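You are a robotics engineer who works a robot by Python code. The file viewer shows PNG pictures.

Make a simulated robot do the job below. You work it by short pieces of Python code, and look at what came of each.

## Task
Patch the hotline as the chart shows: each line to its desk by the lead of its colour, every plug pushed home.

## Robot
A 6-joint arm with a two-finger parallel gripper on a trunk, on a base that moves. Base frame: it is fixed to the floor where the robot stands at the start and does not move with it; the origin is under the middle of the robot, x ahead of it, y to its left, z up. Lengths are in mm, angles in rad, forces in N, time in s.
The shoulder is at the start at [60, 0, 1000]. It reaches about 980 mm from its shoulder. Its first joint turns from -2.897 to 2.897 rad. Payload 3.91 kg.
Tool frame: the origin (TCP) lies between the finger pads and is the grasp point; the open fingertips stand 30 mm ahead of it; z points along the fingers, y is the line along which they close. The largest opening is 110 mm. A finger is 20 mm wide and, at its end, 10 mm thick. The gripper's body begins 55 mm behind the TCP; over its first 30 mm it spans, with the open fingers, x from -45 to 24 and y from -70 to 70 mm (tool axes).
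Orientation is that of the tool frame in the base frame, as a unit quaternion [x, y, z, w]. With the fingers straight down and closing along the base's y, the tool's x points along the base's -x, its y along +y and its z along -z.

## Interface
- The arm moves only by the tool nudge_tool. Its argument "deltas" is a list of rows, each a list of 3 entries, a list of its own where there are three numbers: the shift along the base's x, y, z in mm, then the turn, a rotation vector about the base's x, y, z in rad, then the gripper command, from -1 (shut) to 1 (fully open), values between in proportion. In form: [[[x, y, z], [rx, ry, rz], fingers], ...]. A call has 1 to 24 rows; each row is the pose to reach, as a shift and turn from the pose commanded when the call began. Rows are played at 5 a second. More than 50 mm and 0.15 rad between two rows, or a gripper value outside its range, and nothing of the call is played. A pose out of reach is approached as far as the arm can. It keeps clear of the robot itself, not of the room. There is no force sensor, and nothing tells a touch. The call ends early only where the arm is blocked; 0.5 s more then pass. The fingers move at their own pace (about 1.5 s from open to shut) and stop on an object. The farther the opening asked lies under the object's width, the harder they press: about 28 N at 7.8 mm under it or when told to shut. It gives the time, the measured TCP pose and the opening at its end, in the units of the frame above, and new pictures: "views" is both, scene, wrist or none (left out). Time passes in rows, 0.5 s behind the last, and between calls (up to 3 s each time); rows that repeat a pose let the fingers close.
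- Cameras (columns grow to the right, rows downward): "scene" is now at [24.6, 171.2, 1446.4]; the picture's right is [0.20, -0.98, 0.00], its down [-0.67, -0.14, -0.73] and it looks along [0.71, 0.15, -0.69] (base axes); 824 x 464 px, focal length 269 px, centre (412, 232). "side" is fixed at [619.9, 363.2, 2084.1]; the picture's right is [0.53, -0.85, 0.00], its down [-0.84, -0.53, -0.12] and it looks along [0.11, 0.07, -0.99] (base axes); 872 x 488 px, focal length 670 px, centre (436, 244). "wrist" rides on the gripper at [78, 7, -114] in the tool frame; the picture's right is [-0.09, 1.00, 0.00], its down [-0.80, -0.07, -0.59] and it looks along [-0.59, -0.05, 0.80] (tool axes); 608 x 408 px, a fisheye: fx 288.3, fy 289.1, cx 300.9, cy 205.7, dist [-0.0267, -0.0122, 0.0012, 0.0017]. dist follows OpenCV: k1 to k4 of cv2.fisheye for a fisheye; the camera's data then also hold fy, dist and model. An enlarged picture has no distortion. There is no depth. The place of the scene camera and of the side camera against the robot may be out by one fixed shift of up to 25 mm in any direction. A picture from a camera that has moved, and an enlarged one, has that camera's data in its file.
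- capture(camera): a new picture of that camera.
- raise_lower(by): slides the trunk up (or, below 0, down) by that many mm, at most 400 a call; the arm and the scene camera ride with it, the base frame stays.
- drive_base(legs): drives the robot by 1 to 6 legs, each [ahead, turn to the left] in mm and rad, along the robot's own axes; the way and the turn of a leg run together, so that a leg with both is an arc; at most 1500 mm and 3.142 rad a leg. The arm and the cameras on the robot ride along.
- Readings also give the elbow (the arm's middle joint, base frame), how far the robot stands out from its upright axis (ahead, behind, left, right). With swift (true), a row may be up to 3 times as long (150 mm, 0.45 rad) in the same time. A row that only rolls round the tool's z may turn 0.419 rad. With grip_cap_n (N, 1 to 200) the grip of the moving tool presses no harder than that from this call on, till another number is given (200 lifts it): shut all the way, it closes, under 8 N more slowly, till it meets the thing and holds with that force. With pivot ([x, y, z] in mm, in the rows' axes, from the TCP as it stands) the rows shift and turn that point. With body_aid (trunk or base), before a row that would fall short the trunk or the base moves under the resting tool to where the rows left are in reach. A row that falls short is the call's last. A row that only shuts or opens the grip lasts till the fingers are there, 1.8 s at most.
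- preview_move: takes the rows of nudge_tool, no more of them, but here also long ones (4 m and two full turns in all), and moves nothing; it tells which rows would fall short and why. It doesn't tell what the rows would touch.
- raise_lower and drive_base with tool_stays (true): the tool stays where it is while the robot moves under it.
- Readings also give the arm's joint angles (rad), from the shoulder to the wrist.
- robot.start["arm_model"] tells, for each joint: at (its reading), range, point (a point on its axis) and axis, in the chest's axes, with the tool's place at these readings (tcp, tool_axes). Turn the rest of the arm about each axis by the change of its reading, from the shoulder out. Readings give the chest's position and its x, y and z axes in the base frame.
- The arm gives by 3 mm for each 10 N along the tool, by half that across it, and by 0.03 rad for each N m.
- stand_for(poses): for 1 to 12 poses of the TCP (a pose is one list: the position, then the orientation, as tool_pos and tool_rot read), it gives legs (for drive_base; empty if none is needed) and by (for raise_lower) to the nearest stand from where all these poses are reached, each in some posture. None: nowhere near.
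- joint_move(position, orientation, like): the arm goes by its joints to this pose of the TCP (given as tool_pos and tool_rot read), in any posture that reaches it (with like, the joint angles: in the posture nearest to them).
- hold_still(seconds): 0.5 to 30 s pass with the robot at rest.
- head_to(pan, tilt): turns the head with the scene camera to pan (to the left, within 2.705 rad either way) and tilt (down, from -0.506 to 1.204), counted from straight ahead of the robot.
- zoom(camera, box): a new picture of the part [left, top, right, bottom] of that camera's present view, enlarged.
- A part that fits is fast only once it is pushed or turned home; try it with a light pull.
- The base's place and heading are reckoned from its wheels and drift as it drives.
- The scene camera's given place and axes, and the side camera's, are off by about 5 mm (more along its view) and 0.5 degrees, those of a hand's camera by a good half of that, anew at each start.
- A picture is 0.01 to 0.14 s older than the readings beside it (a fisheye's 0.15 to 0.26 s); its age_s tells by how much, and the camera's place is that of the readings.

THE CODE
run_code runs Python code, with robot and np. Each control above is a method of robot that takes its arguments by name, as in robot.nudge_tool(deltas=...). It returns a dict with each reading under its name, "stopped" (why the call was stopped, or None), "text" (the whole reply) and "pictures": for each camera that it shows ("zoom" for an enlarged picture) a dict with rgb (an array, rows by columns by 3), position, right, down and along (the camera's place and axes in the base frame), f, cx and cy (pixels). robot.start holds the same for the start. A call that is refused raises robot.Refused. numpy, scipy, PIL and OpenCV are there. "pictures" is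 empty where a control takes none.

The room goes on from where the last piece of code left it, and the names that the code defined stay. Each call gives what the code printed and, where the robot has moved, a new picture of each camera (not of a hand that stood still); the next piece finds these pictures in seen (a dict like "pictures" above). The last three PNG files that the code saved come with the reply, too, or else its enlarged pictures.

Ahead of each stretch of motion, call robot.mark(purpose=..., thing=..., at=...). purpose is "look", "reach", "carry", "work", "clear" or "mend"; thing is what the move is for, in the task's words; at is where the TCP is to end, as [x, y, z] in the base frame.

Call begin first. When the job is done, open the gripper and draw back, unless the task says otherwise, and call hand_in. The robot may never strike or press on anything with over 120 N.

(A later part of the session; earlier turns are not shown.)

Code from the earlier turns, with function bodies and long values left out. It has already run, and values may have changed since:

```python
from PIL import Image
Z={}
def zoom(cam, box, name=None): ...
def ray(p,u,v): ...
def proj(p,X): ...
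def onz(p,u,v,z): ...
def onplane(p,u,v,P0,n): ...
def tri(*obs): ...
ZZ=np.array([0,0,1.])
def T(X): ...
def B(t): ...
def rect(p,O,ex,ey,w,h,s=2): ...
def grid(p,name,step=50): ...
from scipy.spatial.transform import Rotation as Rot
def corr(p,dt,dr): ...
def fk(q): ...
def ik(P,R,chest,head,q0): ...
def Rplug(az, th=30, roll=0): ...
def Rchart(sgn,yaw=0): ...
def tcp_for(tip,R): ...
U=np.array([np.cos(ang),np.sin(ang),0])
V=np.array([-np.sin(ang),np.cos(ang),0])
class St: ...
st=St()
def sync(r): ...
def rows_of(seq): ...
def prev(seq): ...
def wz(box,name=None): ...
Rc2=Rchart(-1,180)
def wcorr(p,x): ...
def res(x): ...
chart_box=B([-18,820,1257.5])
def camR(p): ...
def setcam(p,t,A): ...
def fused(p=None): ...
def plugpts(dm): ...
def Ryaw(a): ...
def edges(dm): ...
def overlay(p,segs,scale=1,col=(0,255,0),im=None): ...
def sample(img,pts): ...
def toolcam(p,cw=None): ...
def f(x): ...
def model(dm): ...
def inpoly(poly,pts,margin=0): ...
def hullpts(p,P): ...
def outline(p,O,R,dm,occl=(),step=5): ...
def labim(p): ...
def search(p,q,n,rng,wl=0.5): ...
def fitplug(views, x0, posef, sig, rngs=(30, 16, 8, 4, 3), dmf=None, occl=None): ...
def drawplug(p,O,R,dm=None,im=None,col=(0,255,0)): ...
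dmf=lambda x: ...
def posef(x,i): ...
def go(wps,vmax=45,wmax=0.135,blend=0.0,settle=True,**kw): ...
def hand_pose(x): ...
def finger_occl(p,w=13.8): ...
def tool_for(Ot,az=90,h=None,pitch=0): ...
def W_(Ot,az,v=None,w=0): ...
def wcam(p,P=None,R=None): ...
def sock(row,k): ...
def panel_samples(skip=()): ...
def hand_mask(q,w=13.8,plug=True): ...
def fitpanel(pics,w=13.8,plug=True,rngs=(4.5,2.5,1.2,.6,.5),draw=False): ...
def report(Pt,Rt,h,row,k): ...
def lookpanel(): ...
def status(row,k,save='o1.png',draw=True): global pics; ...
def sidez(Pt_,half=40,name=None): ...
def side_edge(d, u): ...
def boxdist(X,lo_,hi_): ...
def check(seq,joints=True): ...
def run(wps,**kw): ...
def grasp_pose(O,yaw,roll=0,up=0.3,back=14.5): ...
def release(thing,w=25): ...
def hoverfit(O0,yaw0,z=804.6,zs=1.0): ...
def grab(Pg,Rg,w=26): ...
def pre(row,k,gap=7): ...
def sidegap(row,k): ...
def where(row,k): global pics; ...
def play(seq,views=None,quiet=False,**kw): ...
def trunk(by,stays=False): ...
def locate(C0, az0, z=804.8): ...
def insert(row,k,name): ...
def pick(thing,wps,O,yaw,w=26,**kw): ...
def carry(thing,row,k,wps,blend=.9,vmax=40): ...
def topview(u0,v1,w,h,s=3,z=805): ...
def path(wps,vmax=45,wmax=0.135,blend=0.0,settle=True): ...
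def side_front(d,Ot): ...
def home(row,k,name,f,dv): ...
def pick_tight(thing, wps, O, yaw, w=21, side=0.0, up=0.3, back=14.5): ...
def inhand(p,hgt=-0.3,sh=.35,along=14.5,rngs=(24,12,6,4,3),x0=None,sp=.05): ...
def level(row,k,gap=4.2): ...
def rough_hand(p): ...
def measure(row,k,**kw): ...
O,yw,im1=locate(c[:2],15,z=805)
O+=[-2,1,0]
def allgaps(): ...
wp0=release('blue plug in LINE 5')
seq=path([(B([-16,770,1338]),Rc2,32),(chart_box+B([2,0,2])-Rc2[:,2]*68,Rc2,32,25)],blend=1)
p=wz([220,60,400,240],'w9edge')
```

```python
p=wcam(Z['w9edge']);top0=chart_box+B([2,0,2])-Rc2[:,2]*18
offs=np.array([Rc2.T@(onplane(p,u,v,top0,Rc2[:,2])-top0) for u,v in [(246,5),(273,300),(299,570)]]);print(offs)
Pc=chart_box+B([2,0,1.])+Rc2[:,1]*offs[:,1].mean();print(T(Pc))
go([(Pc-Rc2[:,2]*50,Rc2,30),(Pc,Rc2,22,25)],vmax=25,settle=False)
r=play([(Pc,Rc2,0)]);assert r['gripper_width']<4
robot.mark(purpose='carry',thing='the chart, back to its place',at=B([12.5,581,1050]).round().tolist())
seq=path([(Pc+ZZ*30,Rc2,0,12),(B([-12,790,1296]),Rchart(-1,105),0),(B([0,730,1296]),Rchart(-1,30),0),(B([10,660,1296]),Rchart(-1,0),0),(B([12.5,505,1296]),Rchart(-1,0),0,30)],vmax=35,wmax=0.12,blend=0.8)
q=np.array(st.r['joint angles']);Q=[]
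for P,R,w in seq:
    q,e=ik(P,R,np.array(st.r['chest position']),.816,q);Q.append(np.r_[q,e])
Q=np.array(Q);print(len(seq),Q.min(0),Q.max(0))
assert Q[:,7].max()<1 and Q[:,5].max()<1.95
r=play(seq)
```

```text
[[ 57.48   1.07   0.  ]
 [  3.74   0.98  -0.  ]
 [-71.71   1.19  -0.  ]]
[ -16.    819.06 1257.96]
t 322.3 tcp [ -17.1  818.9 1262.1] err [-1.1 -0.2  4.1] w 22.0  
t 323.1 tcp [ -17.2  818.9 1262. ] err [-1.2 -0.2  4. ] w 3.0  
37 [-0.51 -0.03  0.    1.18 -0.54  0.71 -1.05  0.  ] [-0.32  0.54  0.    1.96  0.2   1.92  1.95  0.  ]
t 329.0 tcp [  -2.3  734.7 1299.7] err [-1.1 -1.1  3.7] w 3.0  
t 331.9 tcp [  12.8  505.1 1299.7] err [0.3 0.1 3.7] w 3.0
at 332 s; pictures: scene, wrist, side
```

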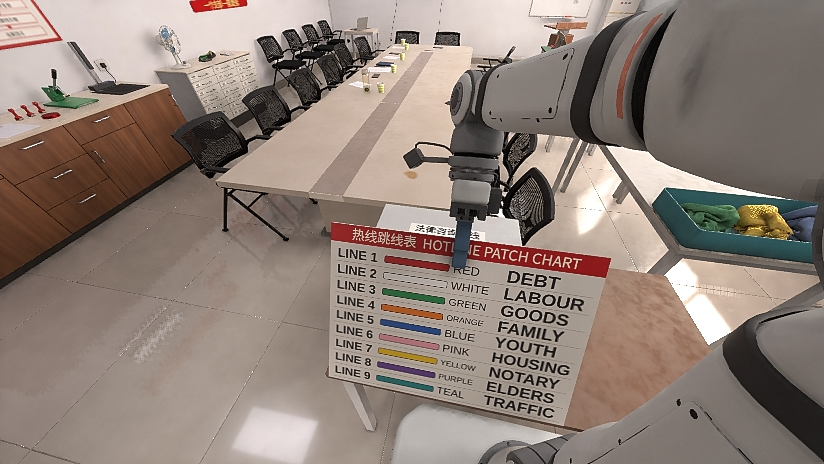

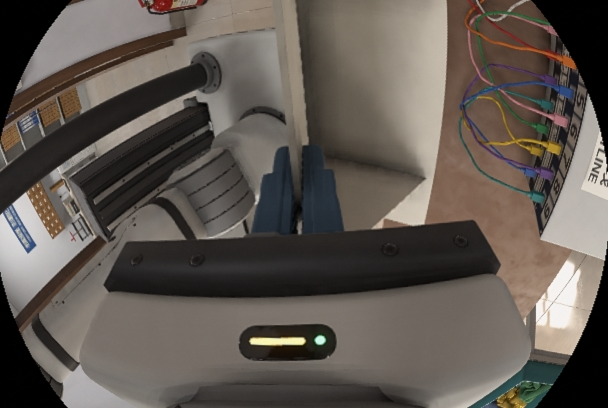

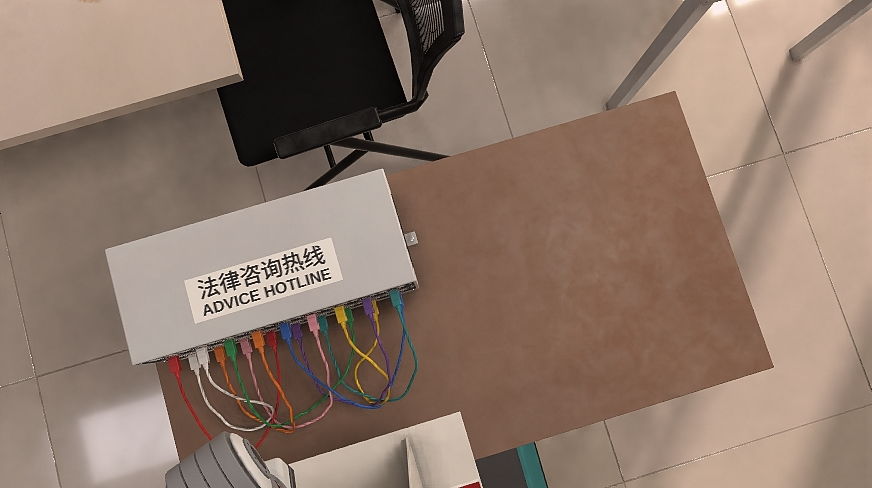

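```python
st.P=st.P+ZZ*3.5
trunk(-225)
r=go([(st.P+ZZ*(1057-st.r['tool_pos'][2]),st.R,0)],vmax=10)
p=wz([390,0,590,240],'w10');Image.fromarray(p['rgb']).save('o1.png')
Image.fromarray(topview(-260,700,520,200,2,z=803)).save('o2.png')
```

```text
t 334.9 trunk 943.9 tcp [  11.79  505.96 1077.  ] err [-0.71  0.96  3.4 ] None
t 336.2 tcp [  11.2  505.  1055.9] err [-1.3  0.   2.3] w 3.0
at 336 s; pictures: scene, wrist, side, o1.png, o2.png
```

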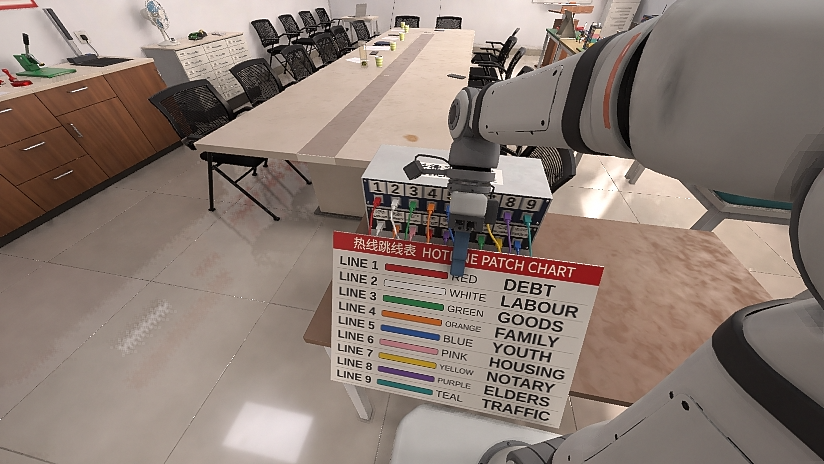

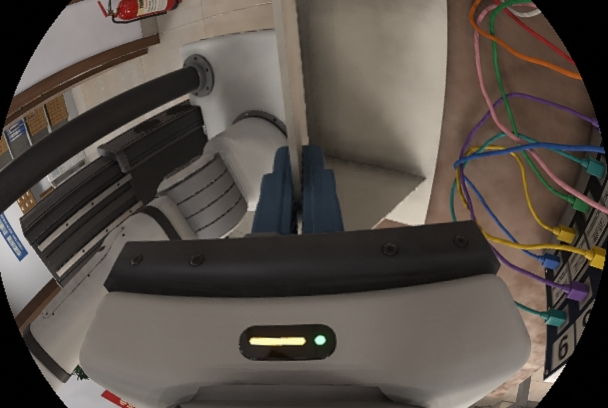

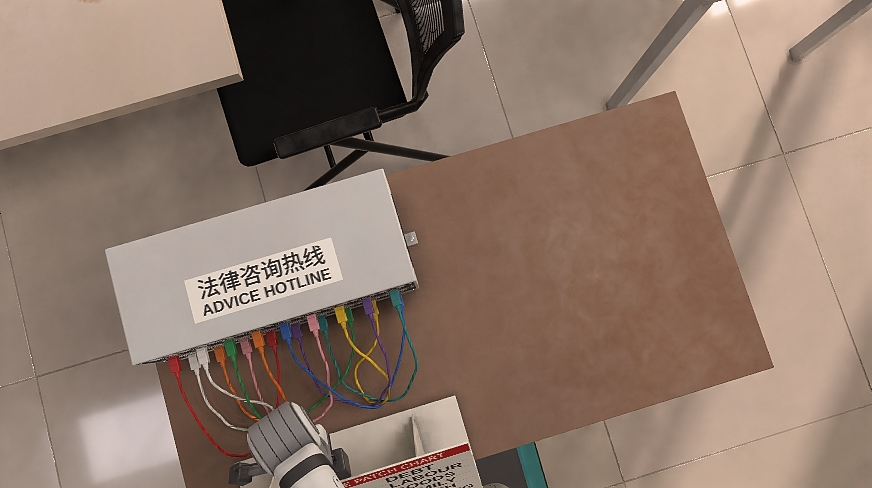

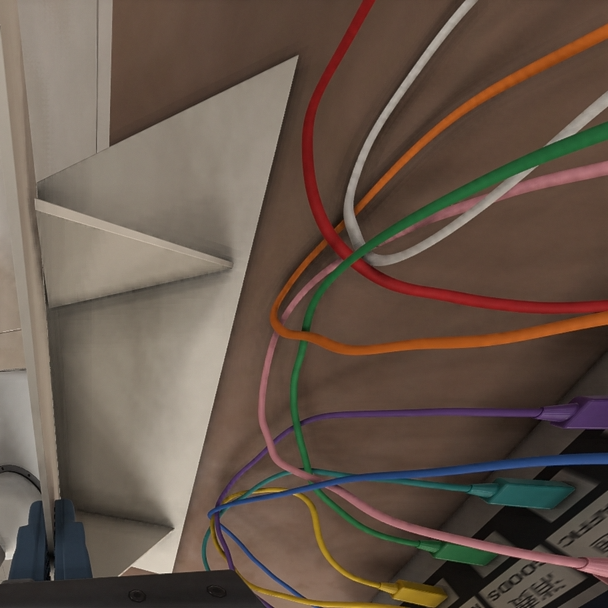

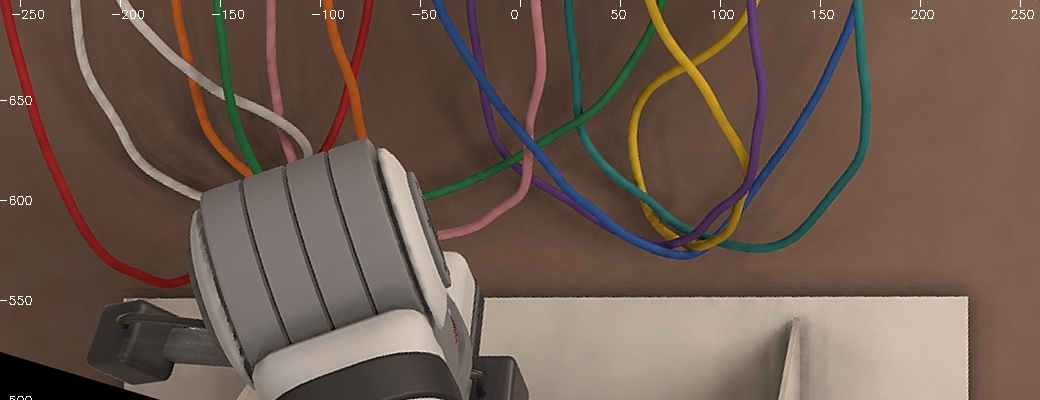

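```python
P0=st.P.copy()
r=go([(P0+B([1,2,-3.3]),st.R,0,4),(P0+B([1,77,-3.3]),st.R,0,8),(P0+B([1,77,-5.3]),st.R,0,3)])
p=wz([390,0,590,240],'w11');Image.fromarray(p['rgb']).save('o1.png')
Image.fromarray(topview(-260,770,520,200,2,z=803)).save('o2.png')
print(T(Rot.from_matrix(Rot.from_quat(r['tool_rot']).as_matrix()@st.R.T).as_rotvec()*1000))
```

```text
t 339.1 tcp [  12.1  581.4 1053. ] err [-1.4 -0.6  4.7] w 3.0  
[-9.33 -0.38  5.25]
at 339 s; pictures: scene, wrist, side, o1.png, o2.png
```

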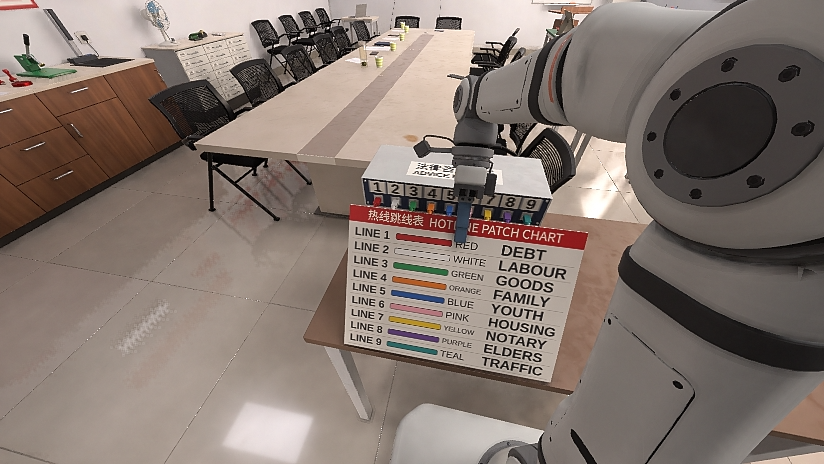

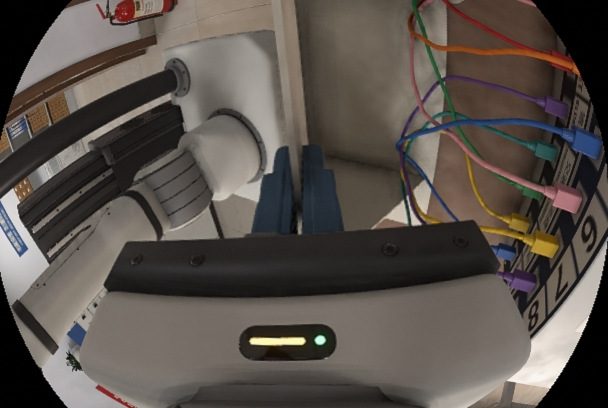

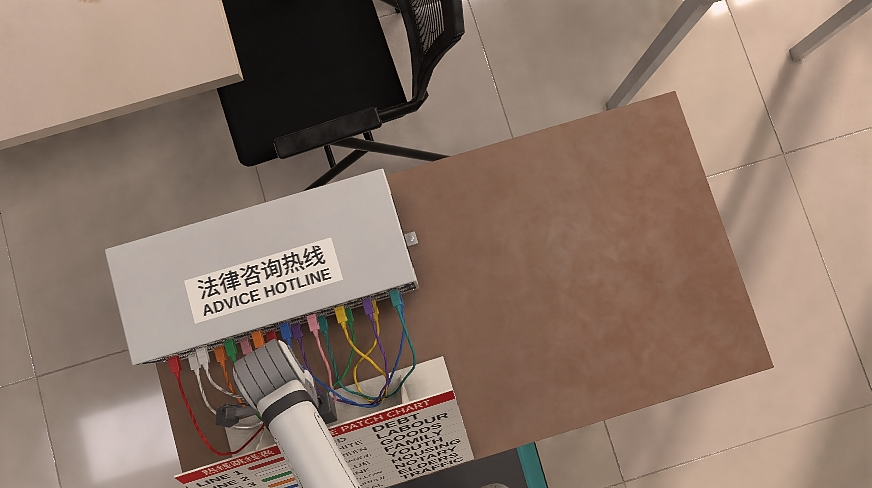

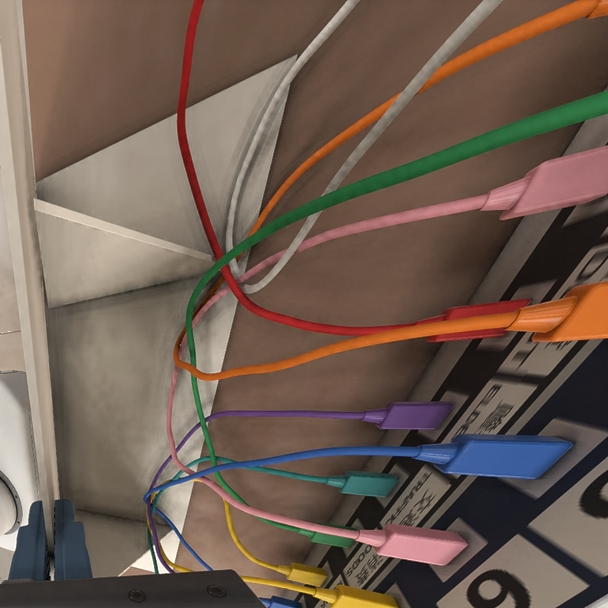

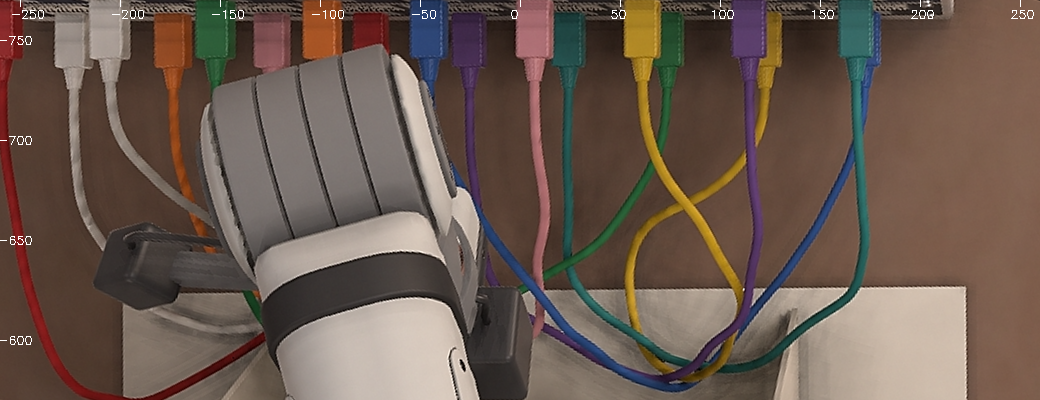

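```python
Pe=B([300,560,1170]);Re=Rplug(10,0)
robot.mark(purpose='clear',thing='the chart',at=Pe.round().tolist())
P0=st.P.copy()
play([(P0,st.R,36)])
run([(P0-st.R[:,2]*78,st.R,40,28),(B([110,610,1165]),Rot.from_rotvec(U*.25).as_matrix()@st.R,80),(Pe,Re,110)],blend=.7)
Image.fromarray(allgaps()).save('o2.png')
Image.fromarray(topview(-300,790,580,370,1.7,z=803)).save('o1.png')
p=zoom('scene',[330,140,610,390]);Image.fromarray(p['rgb']).save('o3.png')
```

```text
t 340.8 tcp [  11.3  581.9 1049. ] err [-2.2 -0.1  0.7] w 36.1  
rows 13 clear {'box': 104, 'chartfoot': 106, 'chart': 19} table 228.7 ikerr 0.0 J4max 0.16 J5min 1.55 J6 0.98..1.88 elbow 1.57..1.78 step 0.17
t 343.7 tcp [ 301.6  560.  1170. ] err [ 1.6 -0.   0. ] w 108.5  
U [-0.01, -3.63, -0.0, 0.22, 0.05, -0.03, -0.0, 0.07, -0.05]
L [-4.38, 0.1, 0.03, 0.05, 0.03, -4.35, -0.07, -4.45, -3.72]
at 344 s; pictures: scene, wrist, side, o2.png, o1.png, o3.png
```

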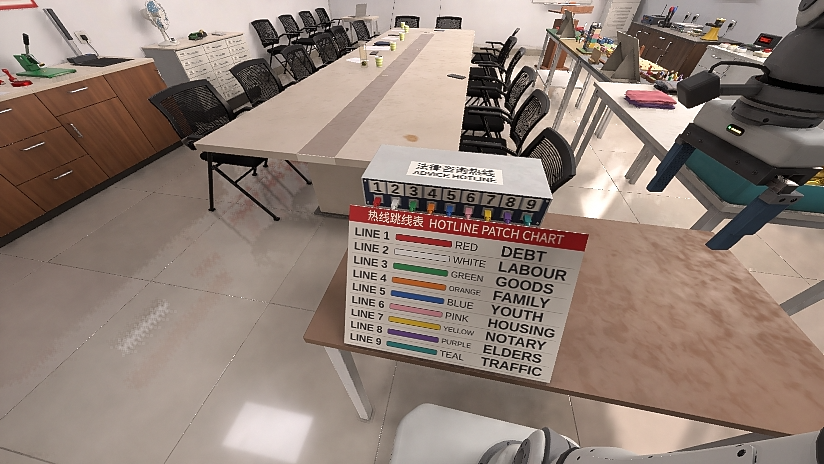

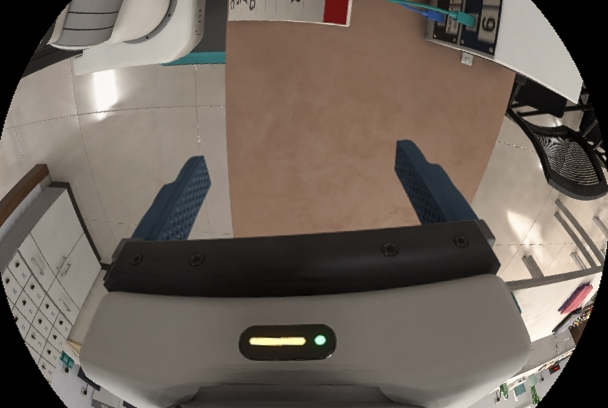

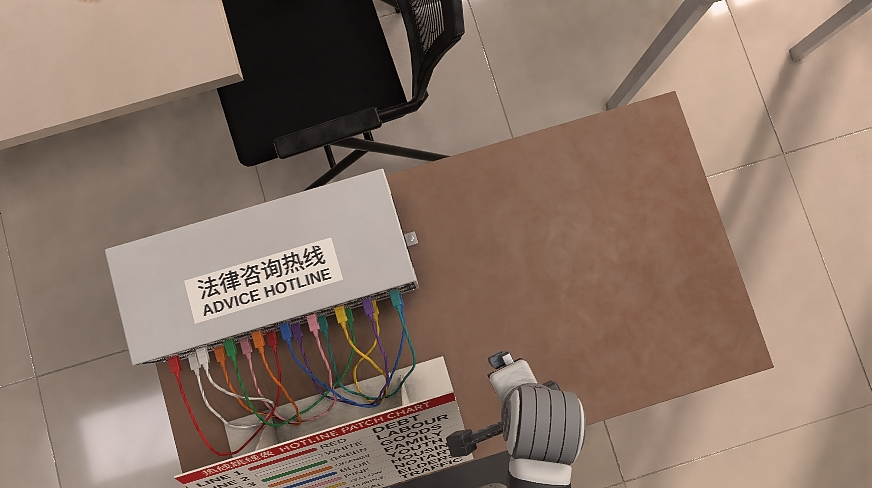

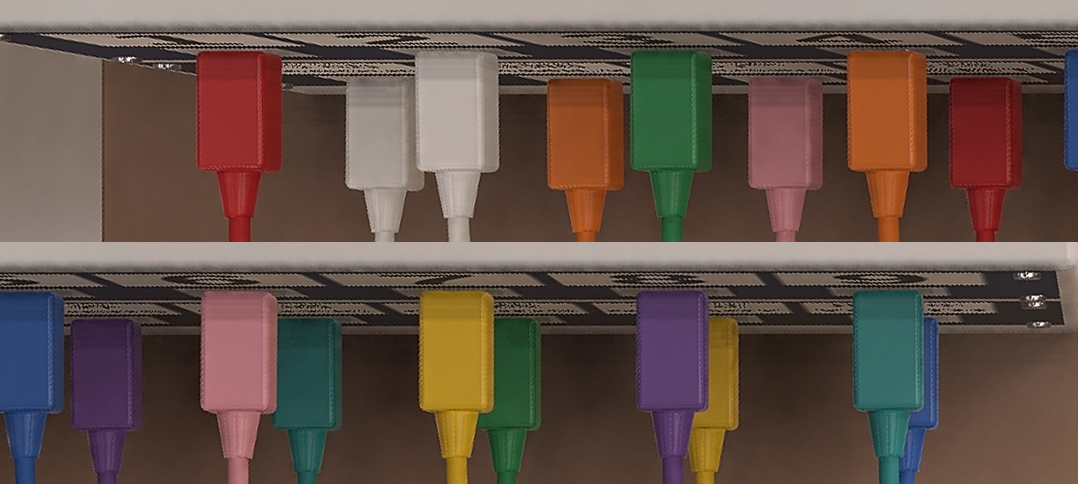

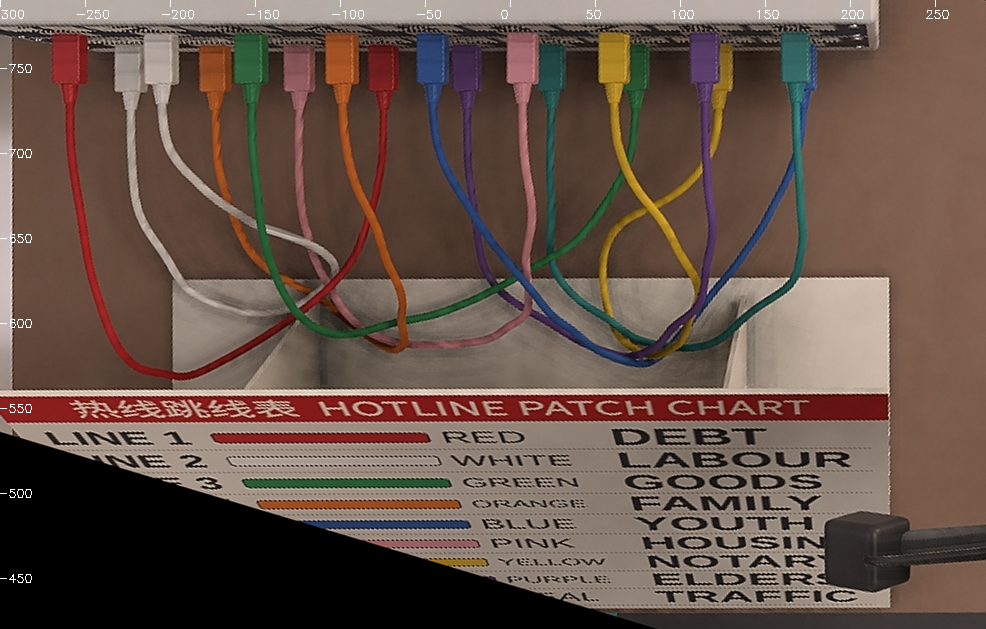

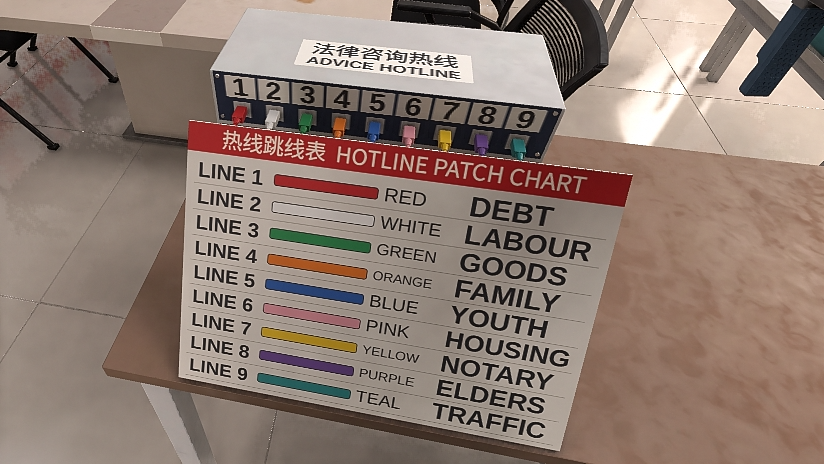

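Request:
hand_in()

```text
Handed in.
```

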